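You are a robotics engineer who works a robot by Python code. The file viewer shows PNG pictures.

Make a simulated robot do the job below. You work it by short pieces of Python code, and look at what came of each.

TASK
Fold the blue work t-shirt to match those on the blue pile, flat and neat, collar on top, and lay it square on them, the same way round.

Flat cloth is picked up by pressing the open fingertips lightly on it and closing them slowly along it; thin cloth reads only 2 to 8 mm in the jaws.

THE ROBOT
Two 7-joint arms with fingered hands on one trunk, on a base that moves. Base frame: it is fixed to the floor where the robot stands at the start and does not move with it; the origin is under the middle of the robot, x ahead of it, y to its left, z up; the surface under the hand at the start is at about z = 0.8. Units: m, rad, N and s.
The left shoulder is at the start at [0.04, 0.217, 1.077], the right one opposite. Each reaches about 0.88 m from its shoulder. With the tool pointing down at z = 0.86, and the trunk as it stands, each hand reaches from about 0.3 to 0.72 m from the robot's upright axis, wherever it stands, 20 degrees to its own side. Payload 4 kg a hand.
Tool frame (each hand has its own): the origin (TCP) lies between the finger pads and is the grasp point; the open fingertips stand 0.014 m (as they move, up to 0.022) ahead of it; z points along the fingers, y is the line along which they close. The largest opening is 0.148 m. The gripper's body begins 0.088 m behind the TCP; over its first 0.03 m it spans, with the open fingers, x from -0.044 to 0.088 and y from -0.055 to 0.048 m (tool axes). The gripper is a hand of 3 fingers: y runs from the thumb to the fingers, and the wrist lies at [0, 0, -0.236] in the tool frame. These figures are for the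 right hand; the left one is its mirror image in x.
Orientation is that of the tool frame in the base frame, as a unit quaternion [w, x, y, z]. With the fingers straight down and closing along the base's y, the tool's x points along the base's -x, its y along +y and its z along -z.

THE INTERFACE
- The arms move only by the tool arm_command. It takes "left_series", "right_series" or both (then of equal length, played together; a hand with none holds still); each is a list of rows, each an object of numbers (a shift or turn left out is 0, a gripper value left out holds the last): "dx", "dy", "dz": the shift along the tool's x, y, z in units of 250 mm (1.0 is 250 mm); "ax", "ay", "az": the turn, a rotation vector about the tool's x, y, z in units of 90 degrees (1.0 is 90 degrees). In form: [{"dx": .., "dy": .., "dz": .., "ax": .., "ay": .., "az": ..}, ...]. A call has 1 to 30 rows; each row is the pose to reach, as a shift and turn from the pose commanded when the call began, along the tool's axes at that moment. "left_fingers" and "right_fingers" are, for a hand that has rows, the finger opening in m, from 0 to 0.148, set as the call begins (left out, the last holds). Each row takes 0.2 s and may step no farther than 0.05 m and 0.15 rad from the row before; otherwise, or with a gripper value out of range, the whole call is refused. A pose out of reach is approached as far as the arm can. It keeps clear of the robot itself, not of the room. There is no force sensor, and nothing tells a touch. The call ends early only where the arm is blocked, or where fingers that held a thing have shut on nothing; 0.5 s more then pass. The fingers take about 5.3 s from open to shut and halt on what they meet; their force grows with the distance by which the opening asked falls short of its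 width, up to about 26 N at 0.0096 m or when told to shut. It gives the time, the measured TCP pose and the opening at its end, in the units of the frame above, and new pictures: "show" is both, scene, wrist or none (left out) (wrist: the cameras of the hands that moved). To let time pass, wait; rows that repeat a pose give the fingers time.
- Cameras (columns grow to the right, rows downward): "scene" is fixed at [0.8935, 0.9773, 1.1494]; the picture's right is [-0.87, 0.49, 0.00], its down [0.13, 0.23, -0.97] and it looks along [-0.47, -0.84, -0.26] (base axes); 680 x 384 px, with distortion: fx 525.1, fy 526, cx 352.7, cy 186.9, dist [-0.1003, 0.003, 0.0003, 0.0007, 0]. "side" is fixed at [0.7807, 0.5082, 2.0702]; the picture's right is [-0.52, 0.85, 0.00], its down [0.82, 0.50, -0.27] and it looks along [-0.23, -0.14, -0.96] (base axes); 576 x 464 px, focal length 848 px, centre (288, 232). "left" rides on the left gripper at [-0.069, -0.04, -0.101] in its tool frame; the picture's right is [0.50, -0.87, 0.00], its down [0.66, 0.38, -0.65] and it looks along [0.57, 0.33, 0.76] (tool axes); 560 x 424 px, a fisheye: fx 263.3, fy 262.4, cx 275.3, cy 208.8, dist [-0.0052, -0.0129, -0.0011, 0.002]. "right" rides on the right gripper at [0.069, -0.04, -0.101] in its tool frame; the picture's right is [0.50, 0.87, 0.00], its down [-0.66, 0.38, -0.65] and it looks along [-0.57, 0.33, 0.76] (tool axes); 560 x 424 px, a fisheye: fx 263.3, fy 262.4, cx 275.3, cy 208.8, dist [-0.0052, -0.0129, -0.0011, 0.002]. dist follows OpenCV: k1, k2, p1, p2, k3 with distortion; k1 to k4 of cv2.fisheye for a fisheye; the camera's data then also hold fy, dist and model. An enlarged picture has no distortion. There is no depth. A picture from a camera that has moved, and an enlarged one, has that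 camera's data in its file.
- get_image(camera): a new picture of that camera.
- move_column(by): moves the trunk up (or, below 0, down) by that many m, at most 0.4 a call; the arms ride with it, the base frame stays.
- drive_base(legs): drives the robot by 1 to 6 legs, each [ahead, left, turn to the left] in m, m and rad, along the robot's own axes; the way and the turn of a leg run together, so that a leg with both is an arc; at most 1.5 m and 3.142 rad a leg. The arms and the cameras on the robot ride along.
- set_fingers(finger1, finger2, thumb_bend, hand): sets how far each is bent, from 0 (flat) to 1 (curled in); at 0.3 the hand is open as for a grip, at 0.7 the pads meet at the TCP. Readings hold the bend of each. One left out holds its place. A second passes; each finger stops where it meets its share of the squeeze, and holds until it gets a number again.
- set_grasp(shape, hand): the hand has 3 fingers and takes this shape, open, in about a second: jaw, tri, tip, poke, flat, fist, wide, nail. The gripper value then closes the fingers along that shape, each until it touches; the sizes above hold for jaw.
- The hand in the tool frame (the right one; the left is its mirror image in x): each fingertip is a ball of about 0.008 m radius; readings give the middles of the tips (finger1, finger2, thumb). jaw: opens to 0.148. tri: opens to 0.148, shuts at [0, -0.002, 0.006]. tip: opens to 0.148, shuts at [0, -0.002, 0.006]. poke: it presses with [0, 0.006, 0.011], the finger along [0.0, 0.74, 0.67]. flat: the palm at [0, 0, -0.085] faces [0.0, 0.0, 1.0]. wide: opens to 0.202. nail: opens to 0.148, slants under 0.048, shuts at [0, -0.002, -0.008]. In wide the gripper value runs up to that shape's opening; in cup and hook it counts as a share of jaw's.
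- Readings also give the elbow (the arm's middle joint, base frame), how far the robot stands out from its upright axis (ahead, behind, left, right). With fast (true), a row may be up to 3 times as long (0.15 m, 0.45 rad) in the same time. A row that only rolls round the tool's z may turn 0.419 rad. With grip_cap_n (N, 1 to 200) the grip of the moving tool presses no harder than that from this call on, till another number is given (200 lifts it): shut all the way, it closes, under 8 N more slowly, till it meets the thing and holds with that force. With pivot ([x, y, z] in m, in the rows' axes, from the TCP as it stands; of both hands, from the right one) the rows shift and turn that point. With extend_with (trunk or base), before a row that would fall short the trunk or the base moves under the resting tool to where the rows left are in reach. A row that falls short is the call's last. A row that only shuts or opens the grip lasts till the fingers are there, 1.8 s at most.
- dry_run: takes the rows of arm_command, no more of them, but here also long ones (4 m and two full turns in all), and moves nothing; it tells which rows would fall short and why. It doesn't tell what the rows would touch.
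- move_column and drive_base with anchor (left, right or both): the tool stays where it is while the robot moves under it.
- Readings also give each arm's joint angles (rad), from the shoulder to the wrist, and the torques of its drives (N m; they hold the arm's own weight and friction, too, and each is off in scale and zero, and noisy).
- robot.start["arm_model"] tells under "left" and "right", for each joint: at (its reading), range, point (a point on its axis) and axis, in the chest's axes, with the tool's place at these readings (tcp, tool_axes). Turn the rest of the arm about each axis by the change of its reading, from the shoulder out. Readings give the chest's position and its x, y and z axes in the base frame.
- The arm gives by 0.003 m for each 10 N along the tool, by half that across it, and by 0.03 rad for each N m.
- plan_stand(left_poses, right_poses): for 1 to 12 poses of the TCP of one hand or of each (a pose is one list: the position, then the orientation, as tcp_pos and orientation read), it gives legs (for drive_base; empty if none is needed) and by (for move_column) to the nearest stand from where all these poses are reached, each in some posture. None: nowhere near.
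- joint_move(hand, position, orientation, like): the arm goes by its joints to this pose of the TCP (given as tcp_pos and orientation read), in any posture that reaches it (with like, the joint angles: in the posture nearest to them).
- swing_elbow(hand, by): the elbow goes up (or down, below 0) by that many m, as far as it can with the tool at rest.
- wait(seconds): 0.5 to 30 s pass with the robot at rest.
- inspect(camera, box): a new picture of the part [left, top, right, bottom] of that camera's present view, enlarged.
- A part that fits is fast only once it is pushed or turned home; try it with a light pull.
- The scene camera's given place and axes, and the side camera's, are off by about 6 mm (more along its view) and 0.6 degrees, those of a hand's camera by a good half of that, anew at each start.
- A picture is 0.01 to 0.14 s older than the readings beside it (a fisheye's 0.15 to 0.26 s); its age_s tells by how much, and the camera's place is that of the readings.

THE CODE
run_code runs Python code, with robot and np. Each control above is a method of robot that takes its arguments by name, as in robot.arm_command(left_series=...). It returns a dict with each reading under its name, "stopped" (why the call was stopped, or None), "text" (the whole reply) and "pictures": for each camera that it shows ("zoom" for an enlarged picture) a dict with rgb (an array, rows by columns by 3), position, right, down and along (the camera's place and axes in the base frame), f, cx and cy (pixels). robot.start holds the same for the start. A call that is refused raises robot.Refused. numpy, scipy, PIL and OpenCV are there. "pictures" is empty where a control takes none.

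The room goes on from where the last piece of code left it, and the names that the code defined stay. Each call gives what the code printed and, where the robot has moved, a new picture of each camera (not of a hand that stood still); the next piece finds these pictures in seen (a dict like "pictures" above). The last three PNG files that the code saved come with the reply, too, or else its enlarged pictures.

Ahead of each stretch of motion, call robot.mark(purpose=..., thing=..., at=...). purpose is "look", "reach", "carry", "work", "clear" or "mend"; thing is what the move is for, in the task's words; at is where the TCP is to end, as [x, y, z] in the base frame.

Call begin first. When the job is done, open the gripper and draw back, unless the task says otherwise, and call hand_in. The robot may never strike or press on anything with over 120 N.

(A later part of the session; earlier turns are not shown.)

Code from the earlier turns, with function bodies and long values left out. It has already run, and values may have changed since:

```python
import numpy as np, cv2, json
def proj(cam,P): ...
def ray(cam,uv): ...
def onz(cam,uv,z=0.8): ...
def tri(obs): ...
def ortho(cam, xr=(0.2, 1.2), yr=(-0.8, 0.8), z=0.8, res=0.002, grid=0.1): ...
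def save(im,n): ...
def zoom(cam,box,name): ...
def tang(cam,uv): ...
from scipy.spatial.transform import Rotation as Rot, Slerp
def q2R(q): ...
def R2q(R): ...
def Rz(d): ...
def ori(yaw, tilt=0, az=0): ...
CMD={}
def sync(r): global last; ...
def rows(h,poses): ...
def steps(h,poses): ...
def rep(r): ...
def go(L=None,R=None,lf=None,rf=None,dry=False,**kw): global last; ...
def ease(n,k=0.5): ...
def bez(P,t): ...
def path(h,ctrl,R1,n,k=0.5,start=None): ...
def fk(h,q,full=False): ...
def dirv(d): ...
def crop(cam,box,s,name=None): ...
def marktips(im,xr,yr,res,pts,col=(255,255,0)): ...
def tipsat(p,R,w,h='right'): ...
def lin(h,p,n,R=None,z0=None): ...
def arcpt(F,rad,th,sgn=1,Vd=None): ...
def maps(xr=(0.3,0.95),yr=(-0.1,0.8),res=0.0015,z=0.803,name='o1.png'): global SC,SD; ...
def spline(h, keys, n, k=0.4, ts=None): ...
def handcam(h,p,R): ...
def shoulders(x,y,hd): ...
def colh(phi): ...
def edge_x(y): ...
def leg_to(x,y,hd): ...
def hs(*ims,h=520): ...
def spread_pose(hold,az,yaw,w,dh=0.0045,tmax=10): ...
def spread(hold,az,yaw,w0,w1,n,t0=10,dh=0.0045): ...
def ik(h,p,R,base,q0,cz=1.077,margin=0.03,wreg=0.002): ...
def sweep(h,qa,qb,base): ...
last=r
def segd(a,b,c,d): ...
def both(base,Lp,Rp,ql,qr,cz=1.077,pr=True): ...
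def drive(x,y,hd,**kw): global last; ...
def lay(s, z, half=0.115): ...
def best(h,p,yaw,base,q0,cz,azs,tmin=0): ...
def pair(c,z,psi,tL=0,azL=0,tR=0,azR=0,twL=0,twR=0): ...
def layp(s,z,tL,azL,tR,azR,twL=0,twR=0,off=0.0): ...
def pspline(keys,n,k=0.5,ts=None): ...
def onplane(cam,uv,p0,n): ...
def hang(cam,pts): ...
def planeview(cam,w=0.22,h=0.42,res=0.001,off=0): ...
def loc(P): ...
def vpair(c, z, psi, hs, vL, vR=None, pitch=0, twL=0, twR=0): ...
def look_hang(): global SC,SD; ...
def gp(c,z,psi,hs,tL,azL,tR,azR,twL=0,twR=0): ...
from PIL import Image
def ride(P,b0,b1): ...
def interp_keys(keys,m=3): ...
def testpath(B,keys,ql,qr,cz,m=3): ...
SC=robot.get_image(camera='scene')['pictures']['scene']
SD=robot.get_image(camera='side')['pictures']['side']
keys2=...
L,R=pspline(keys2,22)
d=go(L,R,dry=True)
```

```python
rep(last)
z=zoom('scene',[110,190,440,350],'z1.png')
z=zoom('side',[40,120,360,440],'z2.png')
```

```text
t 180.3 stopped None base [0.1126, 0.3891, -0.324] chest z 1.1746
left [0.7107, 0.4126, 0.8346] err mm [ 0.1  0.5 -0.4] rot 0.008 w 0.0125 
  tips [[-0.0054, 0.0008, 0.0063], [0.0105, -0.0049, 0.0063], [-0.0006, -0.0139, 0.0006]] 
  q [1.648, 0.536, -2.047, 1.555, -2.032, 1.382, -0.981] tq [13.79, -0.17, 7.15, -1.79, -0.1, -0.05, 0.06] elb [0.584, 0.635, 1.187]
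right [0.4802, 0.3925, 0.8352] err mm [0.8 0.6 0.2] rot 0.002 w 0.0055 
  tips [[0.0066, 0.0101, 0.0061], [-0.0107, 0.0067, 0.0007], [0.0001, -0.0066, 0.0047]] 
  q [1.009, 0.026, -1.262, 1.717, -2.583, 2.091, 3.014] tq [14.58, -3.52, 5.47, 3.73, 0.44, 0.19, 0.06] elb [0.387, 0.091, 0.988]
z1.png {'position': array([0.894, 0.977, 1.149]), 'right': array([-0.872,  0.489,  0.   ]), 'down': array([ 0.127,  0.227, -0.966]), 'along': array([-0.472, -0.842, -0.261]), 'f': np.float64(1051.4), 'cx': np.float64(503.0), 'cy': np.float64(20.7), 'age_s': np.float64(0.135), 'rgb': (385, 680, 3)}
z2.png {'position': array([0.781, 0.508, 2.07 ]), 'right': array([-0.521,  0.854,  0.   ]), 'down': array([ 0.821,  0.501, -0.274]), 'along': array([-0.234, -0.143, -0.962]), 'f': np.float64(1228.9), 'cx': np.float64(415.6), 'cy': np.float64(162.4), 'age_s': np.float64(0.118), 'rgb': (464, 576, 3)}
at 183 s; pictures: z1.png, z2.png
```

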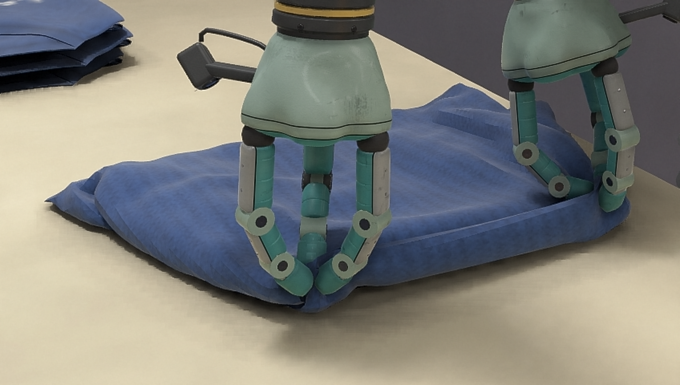

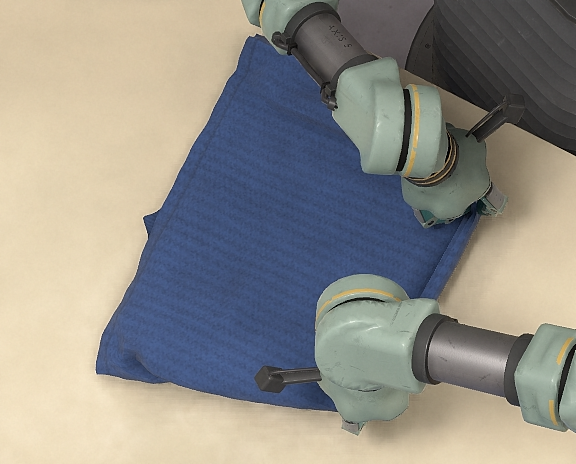

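```python
def basenow():
    b=last['robot x, y, heading']; return (b[0],b[1],np.degrees(b[2]))
def qnow(): return np.array(last['left_joint angles']),np.array(last['right_joint angles'])
def cznow(): return last['chest position'][2]
def checkrows(L,R,B=None,every=3,q=None):
    B=B or basenow(); ql,qr=q or qnow()
    for i,(a,b) in enumerate(zip(L,R)):
        ql,qr=both(B,a,b,ql,qr,cznow(),pr=(i%every==every-1 or i==len(L)-1))
    return ql,qr
B2=(0.125,0.10,20)
hovL=(np.array([0.46,0.09,0.99]),ori(30)); hovR=(np.array([0.76,0.07,0.99]),ori(90))
bn=basenow(); tL=ride(hovL,B2,bn); tR=ride(hovR,B2,bn); print(tL[0],tR[0])
pL,RL=CMD['left']; pR,RR=CMD['right']
up=np.array([0,0,1.])
Lr=[(pL,RL),(pL+up*0.002,RL)]+path('left',[pL+[0,0.01,0.10],pL+[0,0.05,0.19],np.array([0.58,0.50,1.02]),np.array([0.45,0.36,1.0]),tL[0]],tL[1],20,0.5)
Rr=[(pR,RR),(pR+up*0.002,RR)]+path('right',[pR+[0,0.0,0.14],np.array([0.47,0.20,1.0]),np.array([0.53,0.02,1.0]),tR[0]],tR[1],20,0.4)
ql,qr=checkrows(Lr,Rr)
d=go(Lr,Rr,dry=True)
```

```text
[0.36830737 0.1724465  0.99      ] [ 0.59041389 -0.03020763  0.99      ]
L 0.0 0.0 [ 1.67  0.53 -2.05  1.53 -2.    1.4  -1.02] R 0.0 0.0 [ 1.04  0.01 -1.24  1.7  -2.58  2.14  2.93] gap 0.179 elbR [0.39 0.09 1.  ]
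L 0.0 0.0 [ 1.78  0.58 -2.03  1.59 -1.95  1.49 -1.06] R 0.0 0.0 [ 1.19  0.05 -1.24  1.75 -2.46  2.21  2.73] gap 0.19 elbR [0.41 0.07 1.05]
L 0.0 0.0 [ 1.91  0.66 -2.02  1.72 -1.9   1.59 -1.04] R 0.0 0.0 [ 1.35  0.19 -1.25  1.81 -2.31  2.24  2.39] gap 0.22 elbR [0.41 0.02 1.1 ]
L 0.0 0.0 [ 1.99  0.71 -1.97  1.94 -1.88  1.66 -0.86] R 0.0 0.0 [ 1.49  0.4  -1.33  1.81 -2.2   2.22  1.9 ] gap 0.266 elbR [ 0.37 -0.05  1.15]
L 0.0 0.0 [ 1.97  0.59 -1.85  2.16 -1.85  1.66 -0.48] R 0.0 0.0 [ 1.61  0.56 -1.46  1.7  -2.16  2.16  1.33] gap 0.295 elbR [ 0.33 -0.09  1.19]
L 0.0 0.0 [ 1.9   0.27 -1.71  2.16 -1.84  1.65 -0.08] R 0.0 0.0 [ 1.67  0.63 -1.56  1.51 -2.15  2.07  0.83] gap 0.302 elbR [ 0.32 -0.11  1.21]
L 0.0 0.0 [ 1.86 -0.05 -1.66  1.93 -1.83  1.65  0.05] R 0.0 0.0 [ 1.69  0.62 -1.61  1.34 -2.14  1.99  0.48] gap 0.244 elbR [ 0.32 -0.1   1.21]
L 0.0 0.0 [ 1.85 -0.13 -1.66  1.85 -1.83  1.65  0.05] R 0.0 0.0 [ 1.69  0.61 -1.62  1.3  -2.13  1.97  0.39] gap 0.217 elbR [ 0.32 -0.1   1.21]
[('left', (np.float64(0.044), 0.018)), ('right', (np.float64(0.0361), 0.11))]
every row is in reach
left fingertips at the last pose, as now bent (base frame): [[0.374, 0.173, 0.984], [0.357, 0.17, 0.984], [0.367, 0.159, 0.989]]
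right fingertips at the last pose, as now bent (base frame): [[0.579, -0.029, 0.983], [0.593, -0.018, 0.989], [0.596, -0.034, 0.985]]
at 185 s; pictures: scene, side
```

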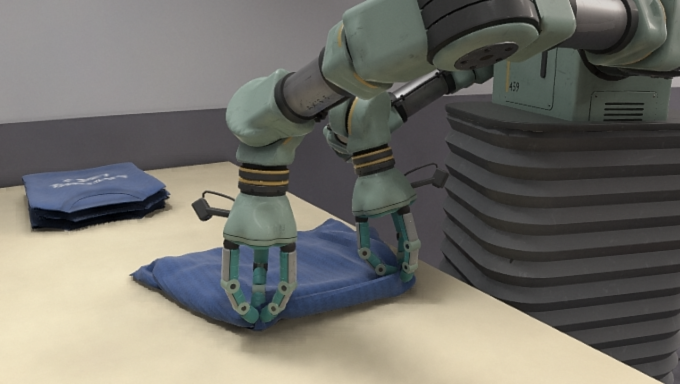

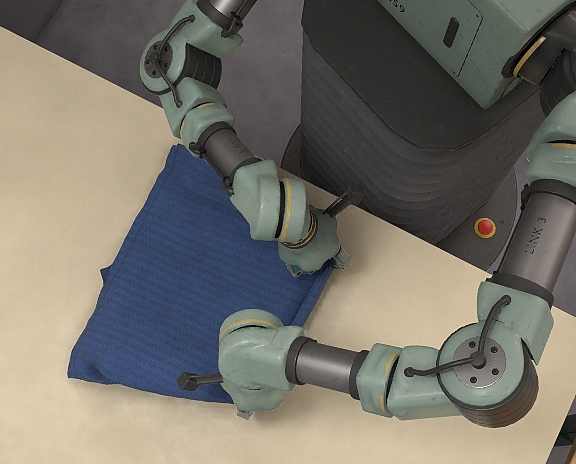

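```python
robot.mark(purpose='mend',thing='blue work t-shirt',at=[0.46,0.09,0.99])
Lr=[(pL,RL)]+Lr; Rr=[(pR,RR)]+Rr
r=go(Lr,Rr,0.046,0.046)
maps(xr=(0.3,0.95),yr=(-0.1,0.55),res=0.001)
```

```text
t 192.2 stopped None base [0.1126, 0.3891, -0.324] chest z 1.1746
left [0.369, 0.1725, 0.9901] err mm [0.7 0.1 0.1] rot 0.003 w 0.0468 
  tips [[-0.0273, 0.016, 0.006], [0.0268, 0.016, 0.0057], [-0.0003, -0.0303, 0.0069]] 
  q [1.854, -0.129, -1.648, 1.874, -1.838, 1.656, 0.075] tq [11.34, 1.92, 7.86, -2.42, 0.17, 0.08, -0.02] elb [0.523, 0.401, 1.273]
right [0.5907, -0.0298, 0.9896] err mm [ 0.3  0.4 -0.4] rot 0.003 w 0.0452 
  tips [[0.0269, 0.0156, 0.006], [-0.0278, 0.0164, 0.0058], [0.0001, -0.0303, 0.0063]] 
  q [1.721, 0.623, -1.665, 1.344, -2.086, 1.937, 0.438] tq [18.7, -1.66, 6.33, 0.14, 0.05, 0.04, 0.07] elb [0.318, -0.104, 1.22]
at 192 s; pictures: scene, right, left, side, o1.png
```

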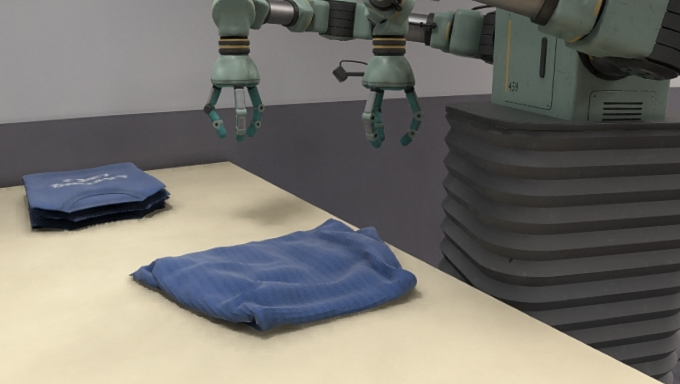

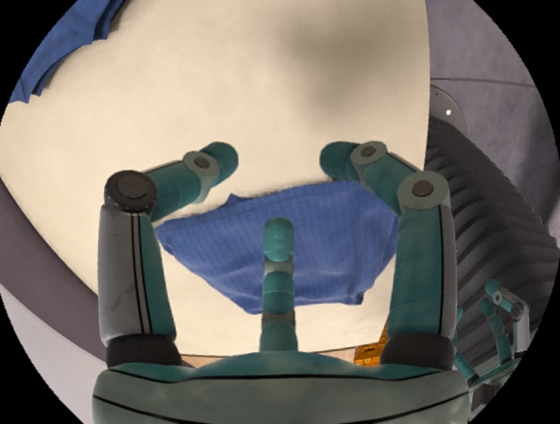

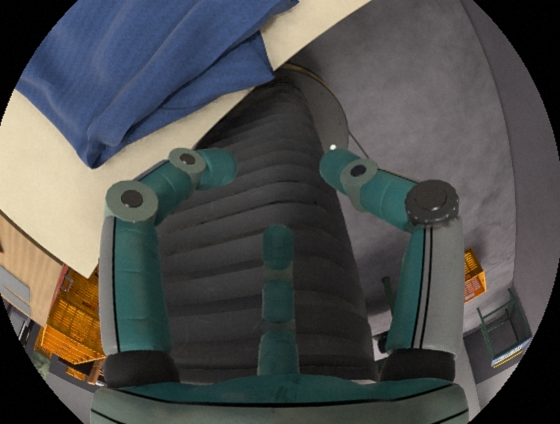

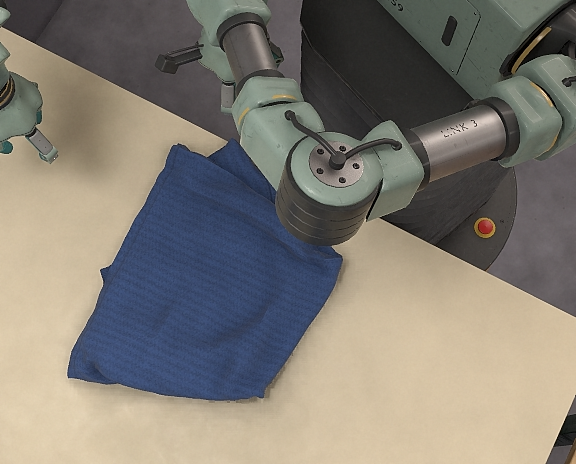

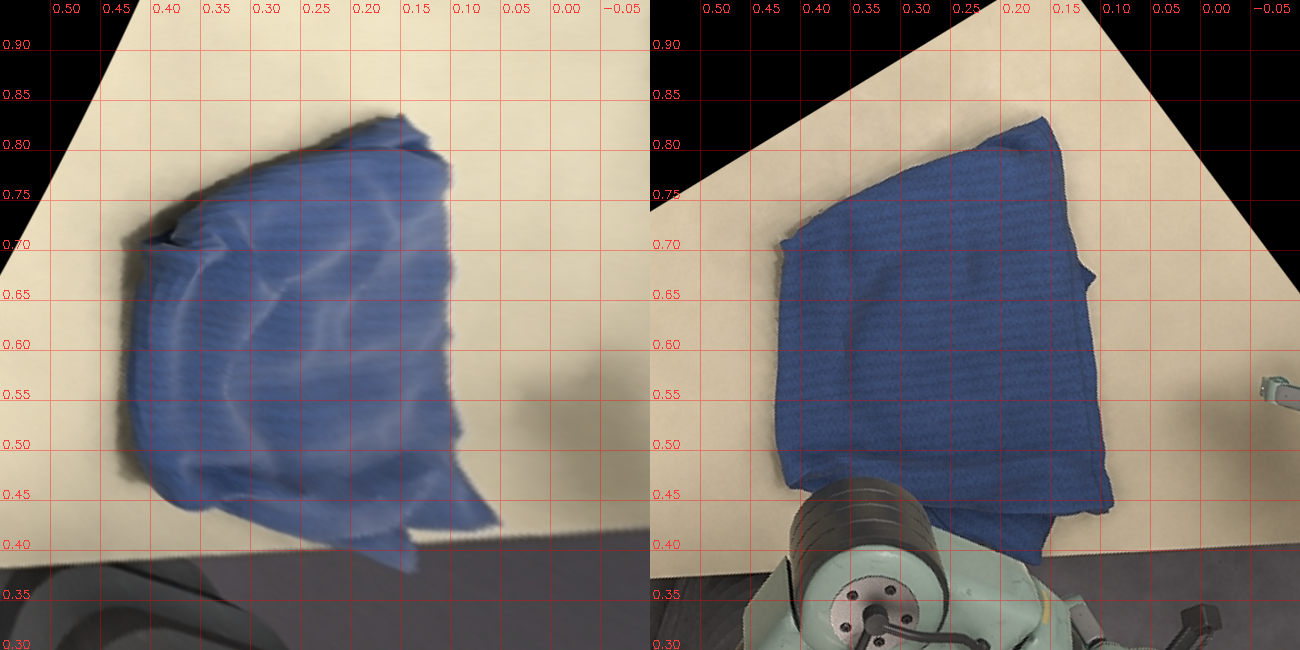

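```python
z=zoom('left',[130,0,350,150],'z1.png')
z=zoom('side',[130,115,280,235],'z2.png')
z=zoom('side',[40,290,190,410],'z3.png')
```

```text
z1.png {'position': array([0.431, 0.123, 1.091]), 'right': array([-0.624, -0.781,  0.004]), 'down': array([-0.59 ,  0.475,  0.653]), 'along': array([-0.512,  0.405, -0.758]), 'f': np.float64(450.4), 'cx': np.float64(386.2), 'cy': np.float64(610.2), 'age_s': np.float64(0.178), 'rgb': (560, 560, 3)}
z2.png {'position': array([0.781, 0.508, 2.07 ]), 'right': array([-0.521,  0.854,  0.   ]), 'down': array([ 0.821,  0.501, -0.274]), 'along': array([-0.234, -0.143, -0.962]), 'f': np.float64(3254.4), 'cx': np.float64(606.7), 'cy': np.float64(450.9), 'age_s': np.float64(0.108), 'rgb': (464, 576, 3)}
z3.png {'position': array([0.781, 0.508, 2.07 ]), 'right': array([-0.521,  0.854,  0.   ]), 'down': array([ 0.821,  0.501, -0.274]), 'along': array([-0.234, -0.143, -0.962]), 'f': np.float64(3254.4), 'cx': np.float64(952.3), 'cy': np.float64(-221.1), 'age_s': np.float64(0.108), 'rgb': (464, 576, 3)}
at 192 s; pictures: z1.png, z2.png, z3.png
```

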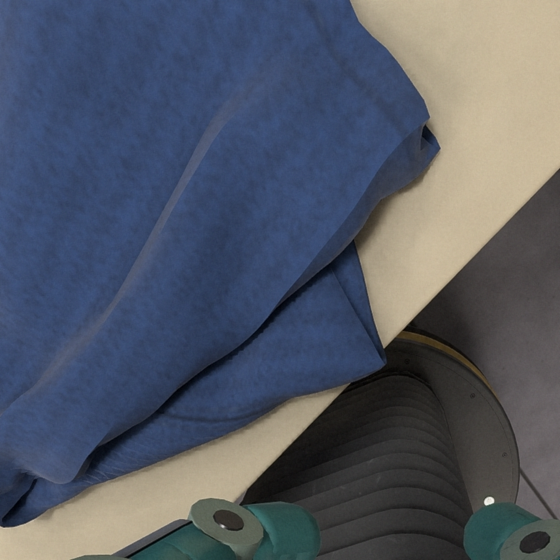

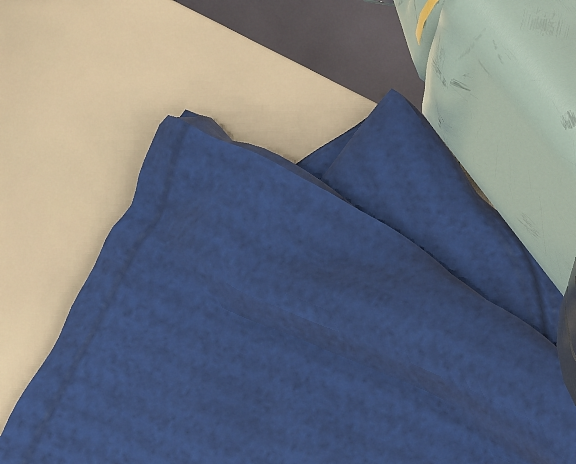

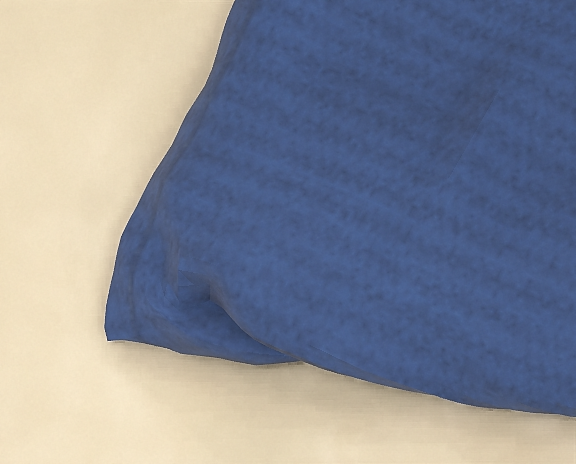

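```python
r=drive(0.12,0.10,20)
CL=robot.get_image(camera='left')['pictures']['left']; CR=robot.get_image(camera='right')['pictures']['right']
SD=robot.get_image(camera='side')['pictures']['side']
xr=(0.35,0.9); yr=(0.0,0.45)
save(np.hstack([ortho(c,xr,yr,0.808,0.001,0.05) for c in (CL,CR,SD)]),'o1.png')
```

```text
t 194.9 stopped None base [0.1225, 0.1081, 0.339] chest z 1.1746
left [0.4565, 0.0929, 0.9896] err mm [0. 0. 0.] rot 0.0 w 0.0468 
  tips [[-0.0273, 0.016, 0.006], [0.0268, 0.016, 0.0057], [-0.0003, -0.0303, 0.0069]] 
  q [1.854, -0.131, -1.648, 1.873, -1.838, 1.656, 0.075] tq [11.23, 2.09, 7.62, -1.41, 0.03, -0.09, 0.05] elb [0.435, 0.369, 1.273]
right [0.7562, 0.0715, 0.9891] err mm [0. 0. 0.] rot 0.0 w 0.0452 
  tips [[0.0269, 0.0156, 0.006], [-0.0278, 0.0164, 0.0058], [0.0001, -0.0303, 0.0063]] 
  q [1.721, 0.623, -1.665, 1.344, -2.086, 1.937, 0.438] tq [18.86, -2.18, 6.32, 0.4, 0.02, 0.16, 0.11] elb [0.588, -0.155, 1.22]
at 195 s; pictures: scene, right, left, side, o1.png
```

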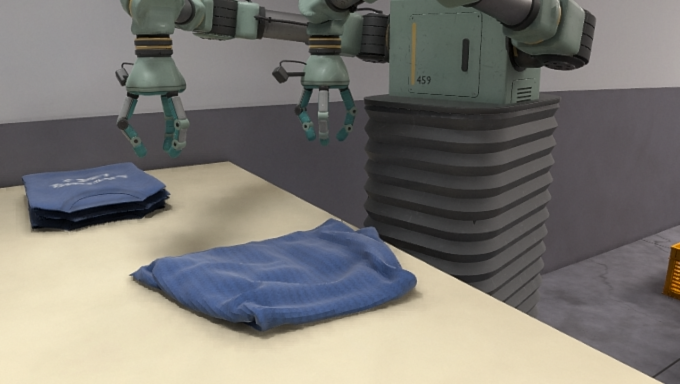

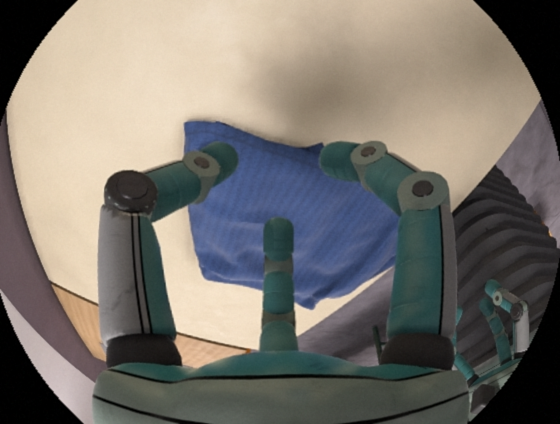

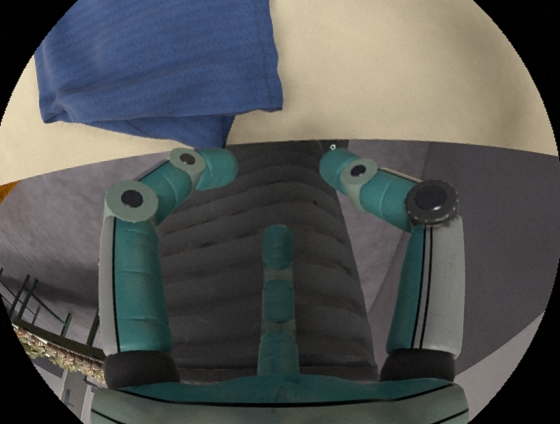

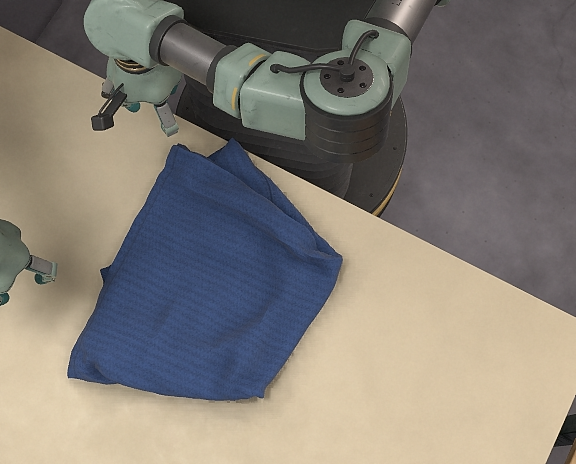

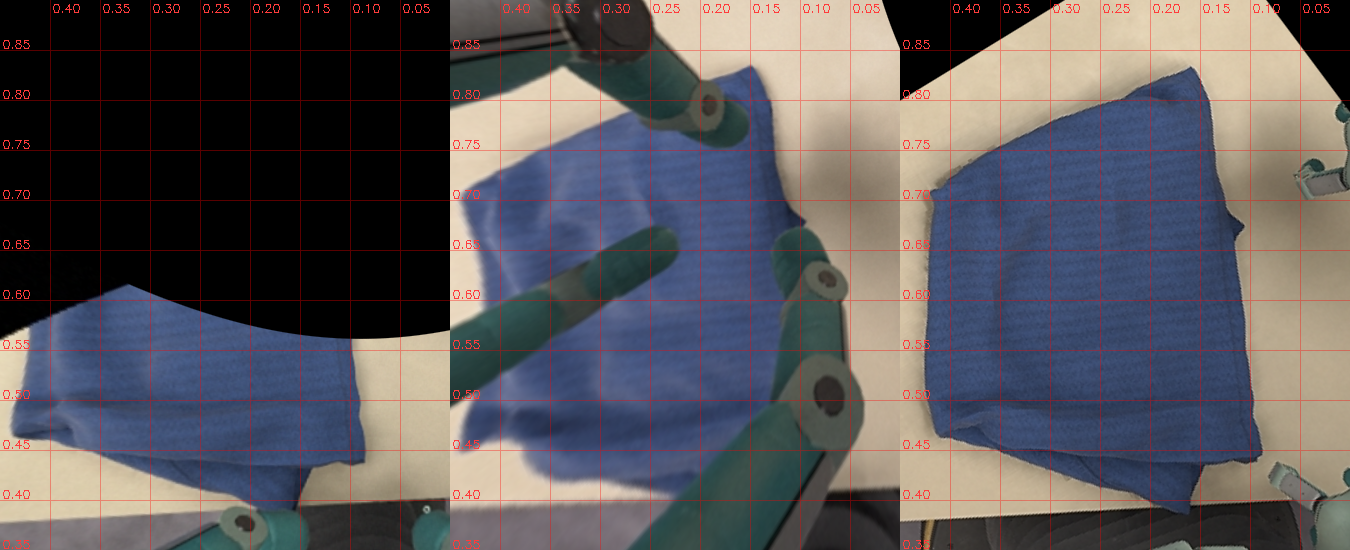

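```python
z1=zoom('right',[170,100,300,200],'z1.png')
z2=zoom('scene',[120,235,240,305],'z2.png')
z3=zoom('left',[190,30,310,150],'z3.png')
```

```text
z1.png {'position': array([0.796, 0.002, 1.09 ]), 'right': array([-0.87 , -0.494,  0.002]), 'down': array([-0.372,  0.659,  0.653]), 'along': array([-0.324,  0.567, -0.757]), 'f': np.float64(1013.0), 'cx': np.float64(458.4), 'cy': np.float64(534.7), 'age_s': np.float64(0.218), 'rgb': (560, 560, 3)}
z2.png {'position': array([0.894, 0.977, 1.149]), 'right': array([-0.872,  0.489,  0.   ]), 'down': array([ 0.127,  0.227, -0.966]), 'along': array([-0.472, -0.842, -0.261]), 'f': np.float64(2777.6), 'cx': np.float64(1272.1), 'cy': np.float64(-255.6), 'age_s': np.float64(0.11), 'rgb': (385, 680, 3)}
z3.png {'position': array([0.536, 0.093, 1.09 ]), 'right': array([-0.006, -1.   ,  0.001]), 'down': array([-0.756,  0.005,  0.655]), 'along': array([-0.655,  0.003, -0.756]), 'f': np.float64(889.3), 'cx': np.float64(390.5), 'cy': np.float64(763.2), 'age_s': np.float64(0.188), 'rgb': (560, 560, 3)}
at 195 s; pictures: z1.png, z2.png, z3.png
```

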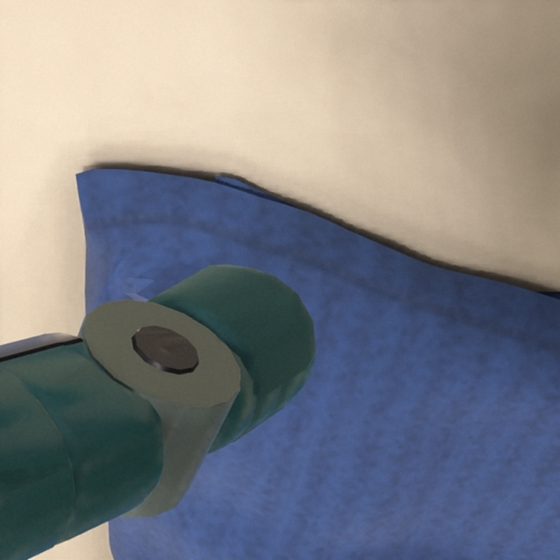

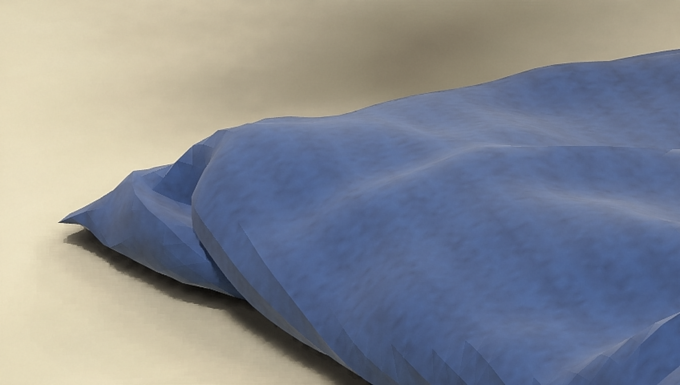

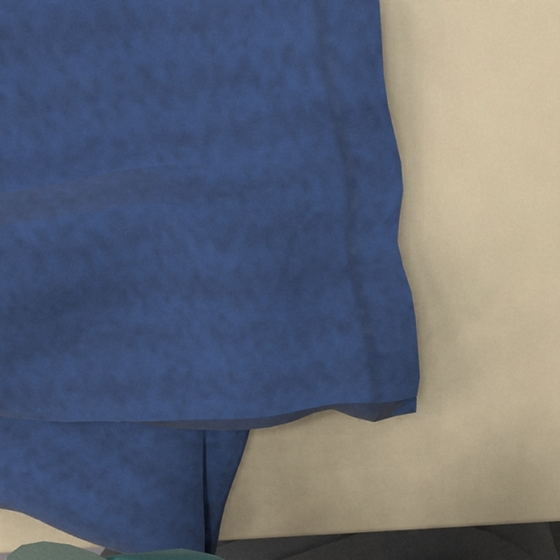

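```python
r=robot.move_column(by=-0.10); sync(r); rep(r)
CL=robot.get_image(camera='left')['pictures']['left']; CR2=robot.get_image(camera='right')['pictures']['right']
z1=zoom('right',[120,130,330,290],'z1.png')
a=ortho(CL,(0.38,0.58),(0.03,0.23),0.81,0.0004,0.02); b=ortho(CR2,(0.68,0.88),(0.08,0.28),0.81,0.0004,0.02); c=ortho(CR,(0.68,0.88),(0.08,0.28),0.81,0.0004,0.02)
save(np.hstack([a,b,c]),'o1.png')
```

```text
t 196.7 stopped None base [0.1225, 0.1081, 0.341] chest z 1.0753
left [0.4562, 0.0938, 0.8915] err mm [0. 0. 0.] rot 0.0 w 0.0468 
  tips [[-0.0273, 0.016, 0.006], [0.0268, 0.016, 0.0057], [-0.0003, -0.0303, 0.0069]] 
  q [1.855, -0.129, -1.648, 1.871, -1.836, 1.655, 0.073] tq [10.66, 2.24, 6.81, -2.54, -0.01, -0.15, 0.03] elb [0.435, 0.369, 1.175]
right [0.7558, 0.0721, 0.8916] err mm [0. 0. 0.] rot 0.0 w 0.0452 
  tips [[0.0269, 0.0156, 0.006], [-0.0278, 0.0164, 0.0058], [0.0001, -0.0303, 0.0063]] 
  q [1.721, 0.623, -1.662, 1.34, -2.091, 1.943, 0.431] tq [18.03, -1.88, 6.46, -0.07, -0.04, 0.02, 0.03] elb [0.588, -0.155, 1.12]
z1.png {'position': array([0.795, 0.003, 0.993]), 'right': array([-0.869, -0.495,  0.001]), 'down': array([-0.375,  0.66 ,  0.652]), 'along': array([-0.323,  0.566, -0.759]), 'f': np.float64(609.7), 'cx': np.float64(426.9), 'cy': np.float64(276.3), 'age_s': np.float64(0.219), 'rgb': (560, 560, 3)}
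at 197 s; pictures: scene, right, left, side, z1.png, o1.png
```

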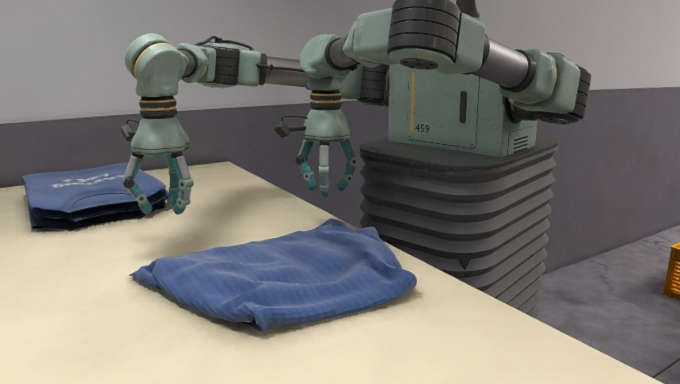

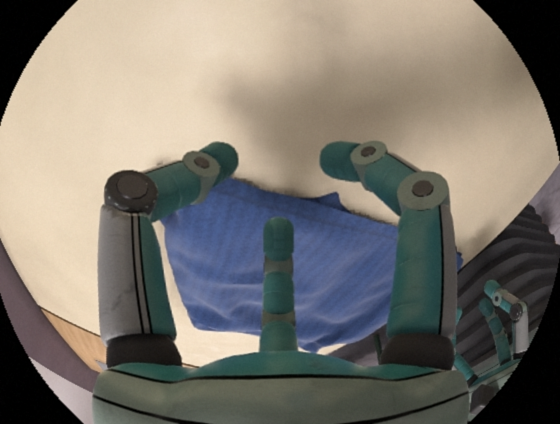

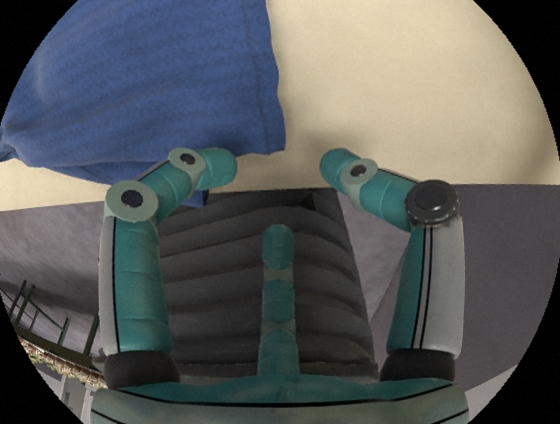

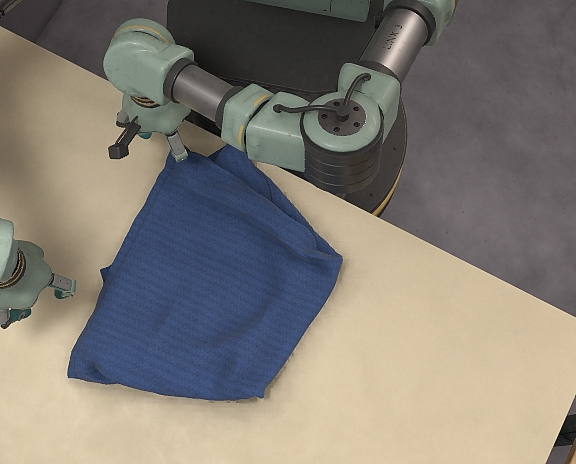

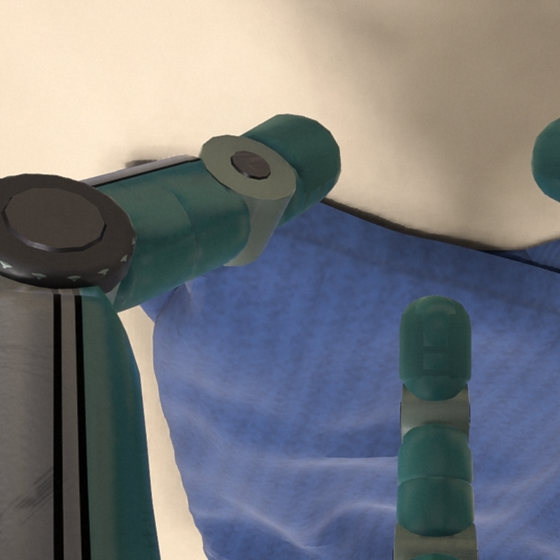

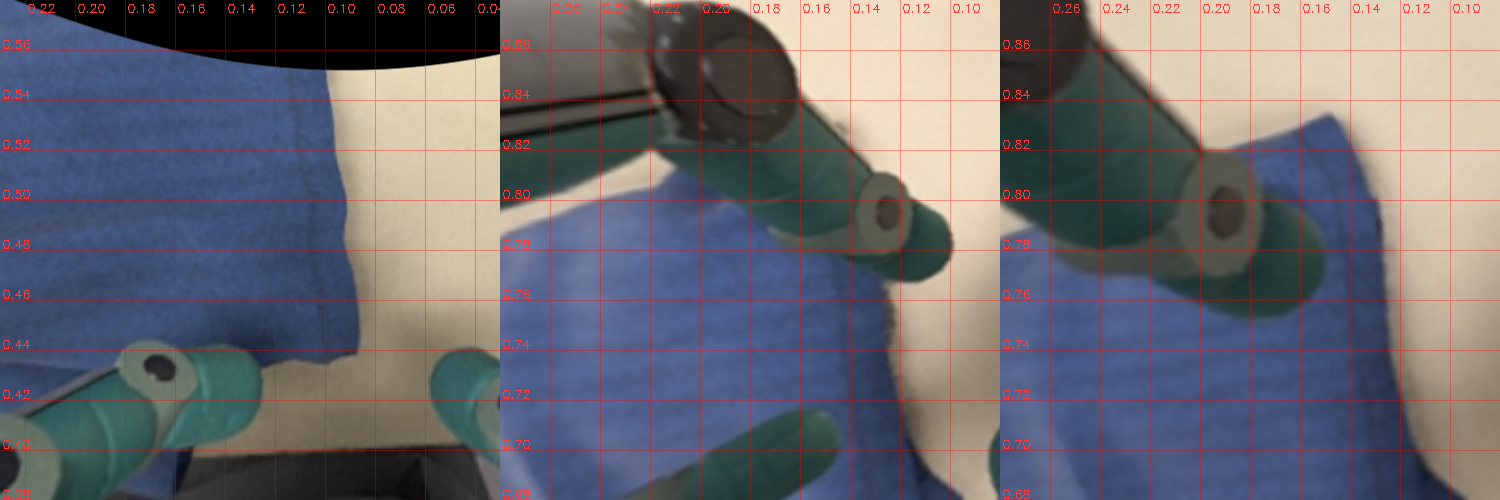

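```python
robot.mark(purpose='mend',thing='hem of the blue work t-shirt',at=[0.460,0.101,0.8155])
gL=np.array([0.460,0.101,0.8155]); gR=np.array([0.8205,0.168,0.8148])
L=path('left',[gL+[0,-0.003,0.075],gL+[0,0,0.04],gL],ori(-29),14,0.5)
R=path('right',[gR+[-0.01,-0.015,0.08],gR+[0,0,0.05],gR],ori(90),14,0.5)
# finish the turn before the tips come down
def early(rows,h,R1,frac=0.7):
    Ra=CMD[h][1]; s=Slerp([0,1],Rot.from_matrix([Ra,R1])); n=len(rows); m=int(round(n*frac)); e=list(ease(m,0.35))+[1.0]*(n-m)
    return [(p,s(min(t,1)).as_matrix()) for (p,_),t in zip(rows,e)]
L=early(L,'left',ori(-29),0.78); R=early(R,'right',ori(90))
d=go(L,R,dry=True)
if 'every row is in reach' in d['text']:
    r=go(L,R,0.042,0.042)
```

```text
[('left', (np.float64(0.0086), 0.109)), ('right', (np.float64(0.0157), 0.001))]
every row is in reach
left fingertips at the last pose, as now bent (base frame): [[0.491, 0.102, 0.809], [0.444, 0.128, 0.809], [0.445, 0.074, 0.809]]
right fingertips at the last pose, as now bent (base frame): [[0.805, 0.141, 0.808], [0.805, 0.195, 0.808], [0.852, 0.168, 0.808]]
t 200.2 stopped None base [0.1225, 0.1081, 0.341] chest z 1.0755
left [0.4595, 0.1015, 0.8161] err mm [-0.5  0.5  0.6] rot 0.004 w 0.0429 
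  tips [[-0.0243, 0.0131, 0.0049], [0.0249, 0.0139, 0.006], [0.0006, -0.0295, 0.0057]] 
  q [1.787, -0.154, -1.838, 1.878, -1.873, 1.457, -0.859] tq [10.48, 0.82, 5.63, -1.35, 0.19, -0.02, 0.02] elb [0.443, 0.364, 1.145]
right [0.8217, 0.1697, 0.8168] err mm [1.2 1.7 2. ] rot 0.005 w 0.0421 
  tips [[0.0238, 0.0142, 0.0051], [-0.0245, 0.015, 0.0047], [0.0005, -0.0287, 0.0068]] 
  q [1.564, 0.157, -1.686, 0.501, -2.039, 1.817, 0.119] tq [17.44, 0.22, 2.32, -0.13, -0.22, -0.05, 0.02] elb [0.584, 0.015, 1.07]
at 200 s; pictures: scene, right, left, side
```

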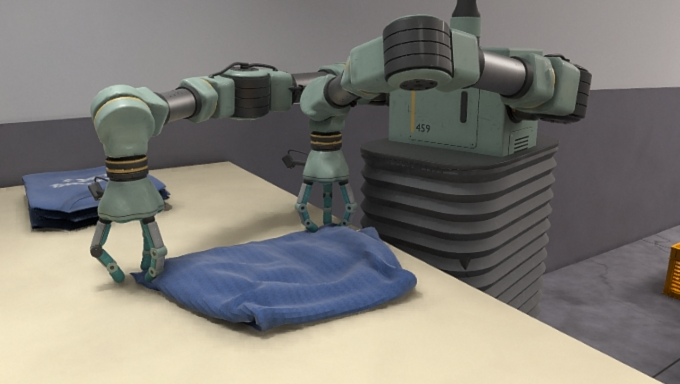

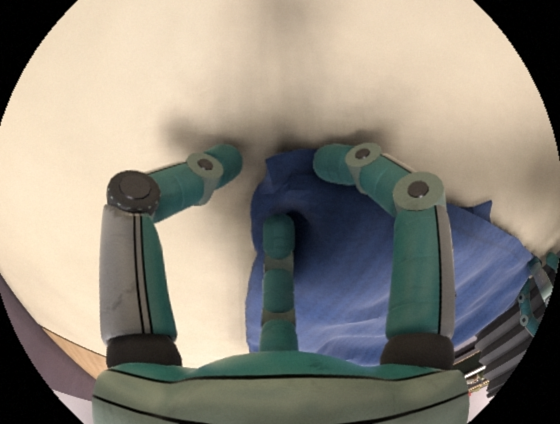

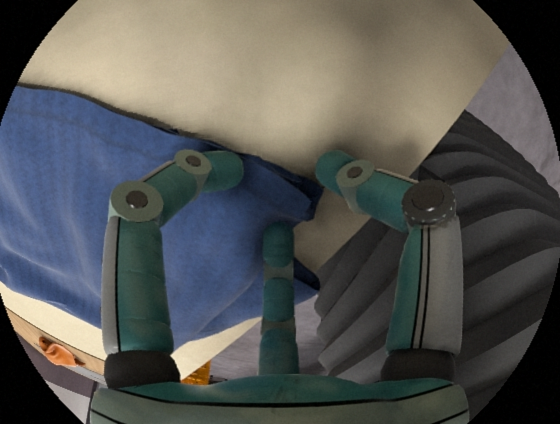

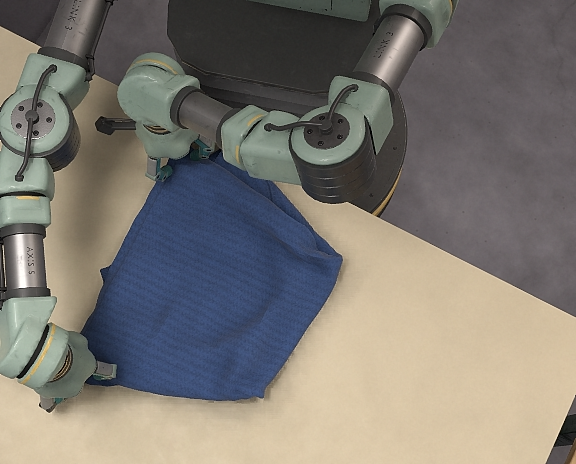

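```python
z1=zoom('left',[200,120,360,280],'z1.png'); z2=zoom('right',[200,110,360,270],'z2.png')
```

```text
z1.png {'position': array([0.5  , 0.033, 0.916]), 'right': array([-0.858, -0.514,  0.001]), 'down': array([-0.388,  0.648,  0.656]), 'along': array([-0.338,  0.562, -0.755]), 'f': np.float64(855.0), 'cx': np.float64(262.3), 'cy': np.float64(312.9), 'age_s': np.float64(0.176), 'rgb': (560, 560, 3)}
z2.png {'position': array([0.862, 0.1  , 0.917]), 'right': array([-0.868, -0.496,  0.003]), 'down': array([-0.372,  0.655,  0.657]), 'along': array([-0.328,  0.57 , -0.754]), 'f': np.float64(846.5), 'cx': np.float64(262.3), 'cy': np.float64(349.6), 'age_s': np.float64(0.206), 'rgb': (560, 560, 3)}
at 200 s; pictures: z1.png, z2.png
```

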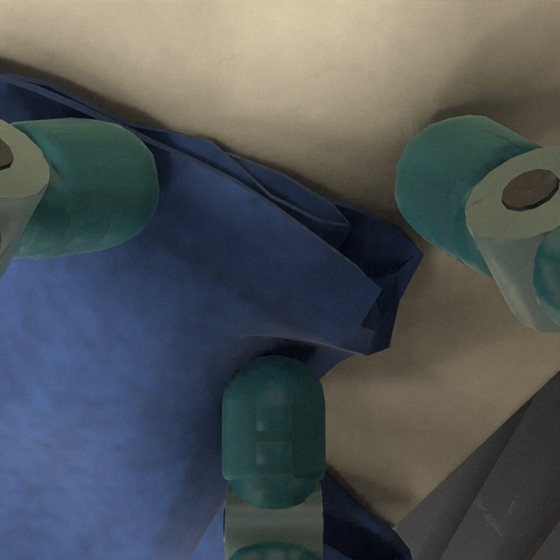

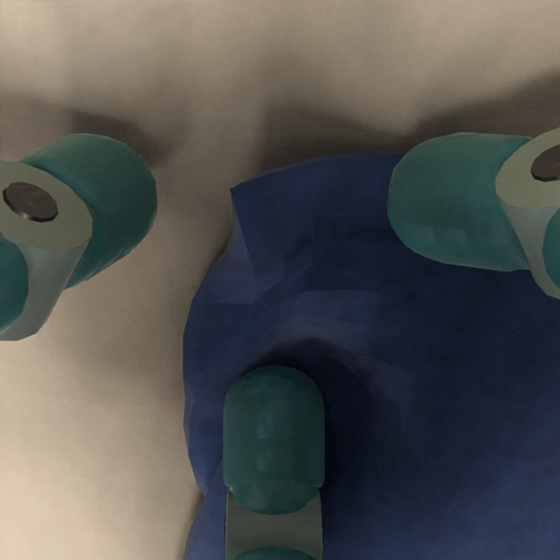

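```python
pl=gL+[0,0,-0.0015]; pr=gR+[0,0,0.0]
r=go([(pl,ori(-29))]*8,[(pr,ori(90))]*8,0.0,0.0)
z1=zoom('left',[200,120,360,280],'z1.png'); z2=zoom('right',[200,110,360,270],'z2.png')
```

```text
t 202.5 stopped None base [0.1225, 0.108, 0.341] chest z 1.0754
left [0.4598, 0.1015, 0.8157] err mm [-0.2  0.5  1.7] rot 0.005 w 0.002 
  tips [[-0.0102, 0.0061, 0.0045], [0.0099, 0.0079, 0.0056], [-0.0005, -0.0055, 0.0062]] 
  q [1.785, -0.154, -1.838, 1.876, -1.873, 1.457, -0.86] tq [9.61, 0.46, 5.24, -0.66, 0.07, -0.16, 0.02] elb [0.443, 0.363, 1.145]
right [0.822, 0.1686, 0.8155] err mm [1.5 0.6 0.7] rot 0.006 w 0.0031 
  tips [[0.0084, 0.0074, 0.0062], [-0.0087, 0.0061, 0.0016], [-0.0012, -0.0044, 0.0061]] 
  q [1.562, 0.155, -1.689, 0.499, -2.042, 1.817, 0.119] tq [18.63, -0.26, 2.77, 0.84, 0.07, -0.07, 0.13] elb [0.584, 0.015, 1.07]
z1.png {'position': array([0.501, 0.033, 0.916]), 'right': array([-0.857, -0.515,  0.001]), 'down': array([-0.388,  0.647,  0.657]), 'along': array([-0.339,  0.562, -0.754]), 'f': np.float64(855.0), 'cx': np.float64(262.3), 'cy': np.float64(312.9), 'age_s': np.float64(0.176), 'rgb': (560, 560, 3)}
z2.png {'position': array([0.862, 0.099, 0.916]), 'right': array([-0.869, -0.495,  0.004]), 'down': array([-0.373,  0.66 ,  0.653]), 'along': array([-0.326,  0.565, -0.758]), 'f': np.float64(846.5), 'cx': np.float64(262.3), 'cy': np.float64(349.6), 'age_s': np.float64(0.197), 'rgb': (560, 560, 3)}
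at 203 s; pictures: scene, right, left, side, z1.png, z2.png
```

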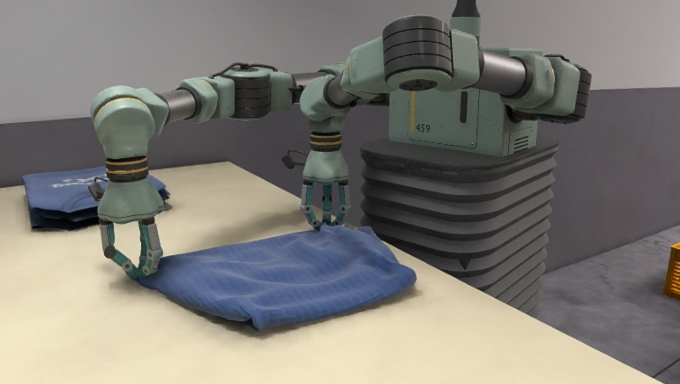

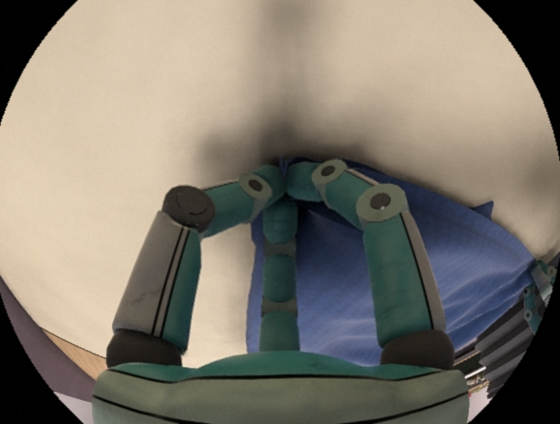

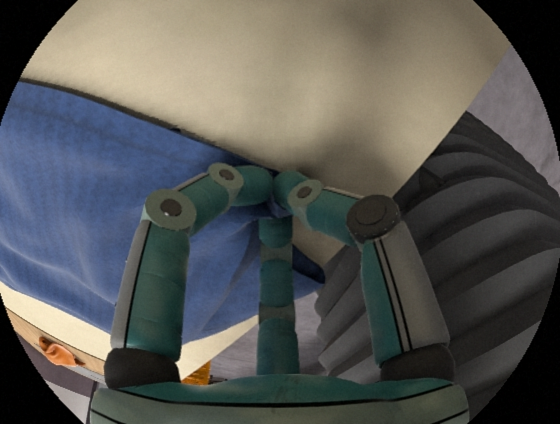

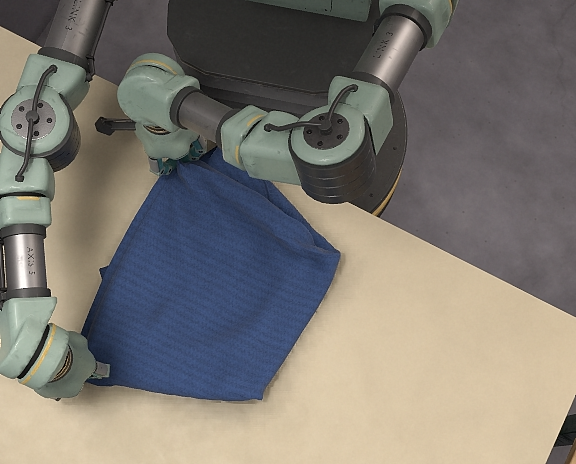

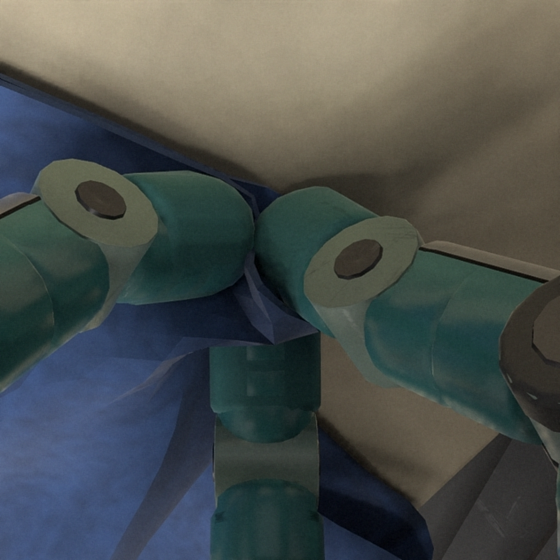

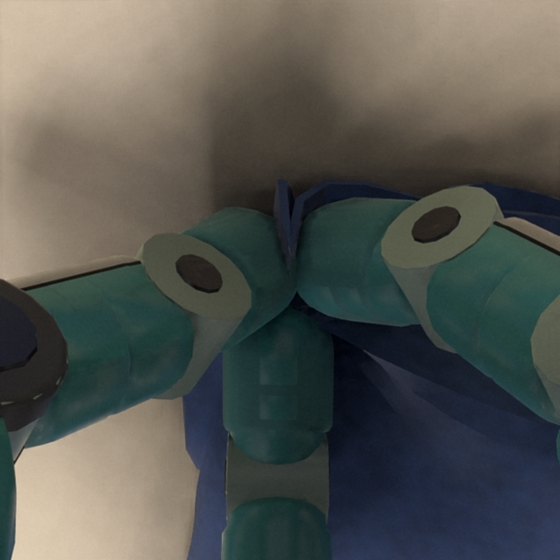

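```python
robot.mark(purpose='mend',thing='hem of the blue work t-shirt',at=[0.462,0.76,0.83])
eL=np.array([0.460,0.195,0.955]); eR=np.array([0.821,0.215,0.955])
L=path('left',[gL+[0,0.005,0.06],gL+[0,0.04,0.12],eL],ori(-29),10,0.5)
R=path('right',[gR+[0,0.0,0.06],gR+[0,0.015,0.12],eR],ori(90,14,10),10,0.5)
d=go(L,R,dry=True)
if 'every row is in reach' in d['text']:
    r=go(L,R)
```

```text
[('left', (np.float64(0.0224), 0.0)), ('right', (np.float64(0.0201), 0.03))]
every row is in reach
left fingertips at the last pose, as now bent (base frame): [[0.471, 0.195, 0.949], [0.454, 0.206, 0.948], [0.457, 0.191, 0.948]]
right fingertips at the last pose, as now bent (base frame): [[0.816, 0.208, 0.946], [0.816, 0.225, 0.951], [0.827, 0.216, 0.949]]
t 205.8 stopped None base [0.1225, 0.108, 0.341] chest z 1.0754
left [0.4594, 0.1958, 0.9547] err mm [-0.6  0.8 -0.3] rot 0.003 w 0.002 
  tips [[-0.0102, 0.0061, 0.0045], [0.0099, 0.0079, 0.0056], [-0.0005, -0.0055, 0.0062]] 
  q [2.042, 0.152, -1.684, 1.983, -1.642, 1.63, -1.15] tq [11.26, 1.27, 6.8, -3.29, 0.13, 0.06, 0.05] elb [0.384, 0.46, 1.239]
right [0.8214, 0.2161, 0.9539] err mm [ 0.4  1.1 -1.1] rot 0.003 w 0.0023 
  tips [[0.0077, 0.0084, 0.0057], [-0.0075, 0.0057, 0.0014], [-0.0012, -0.0044, 0.0061]] 
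  q [1.792, 0.213, -1.676, 0.85, -2.117, 1.812, 0.414] tq [21.83, 0.12, 4.82, 0.04, -0.19, -0.19, 0.06] elb [0.582, -0.008, 1.153]
at 206 s; pictures: scene, right, left, side
```

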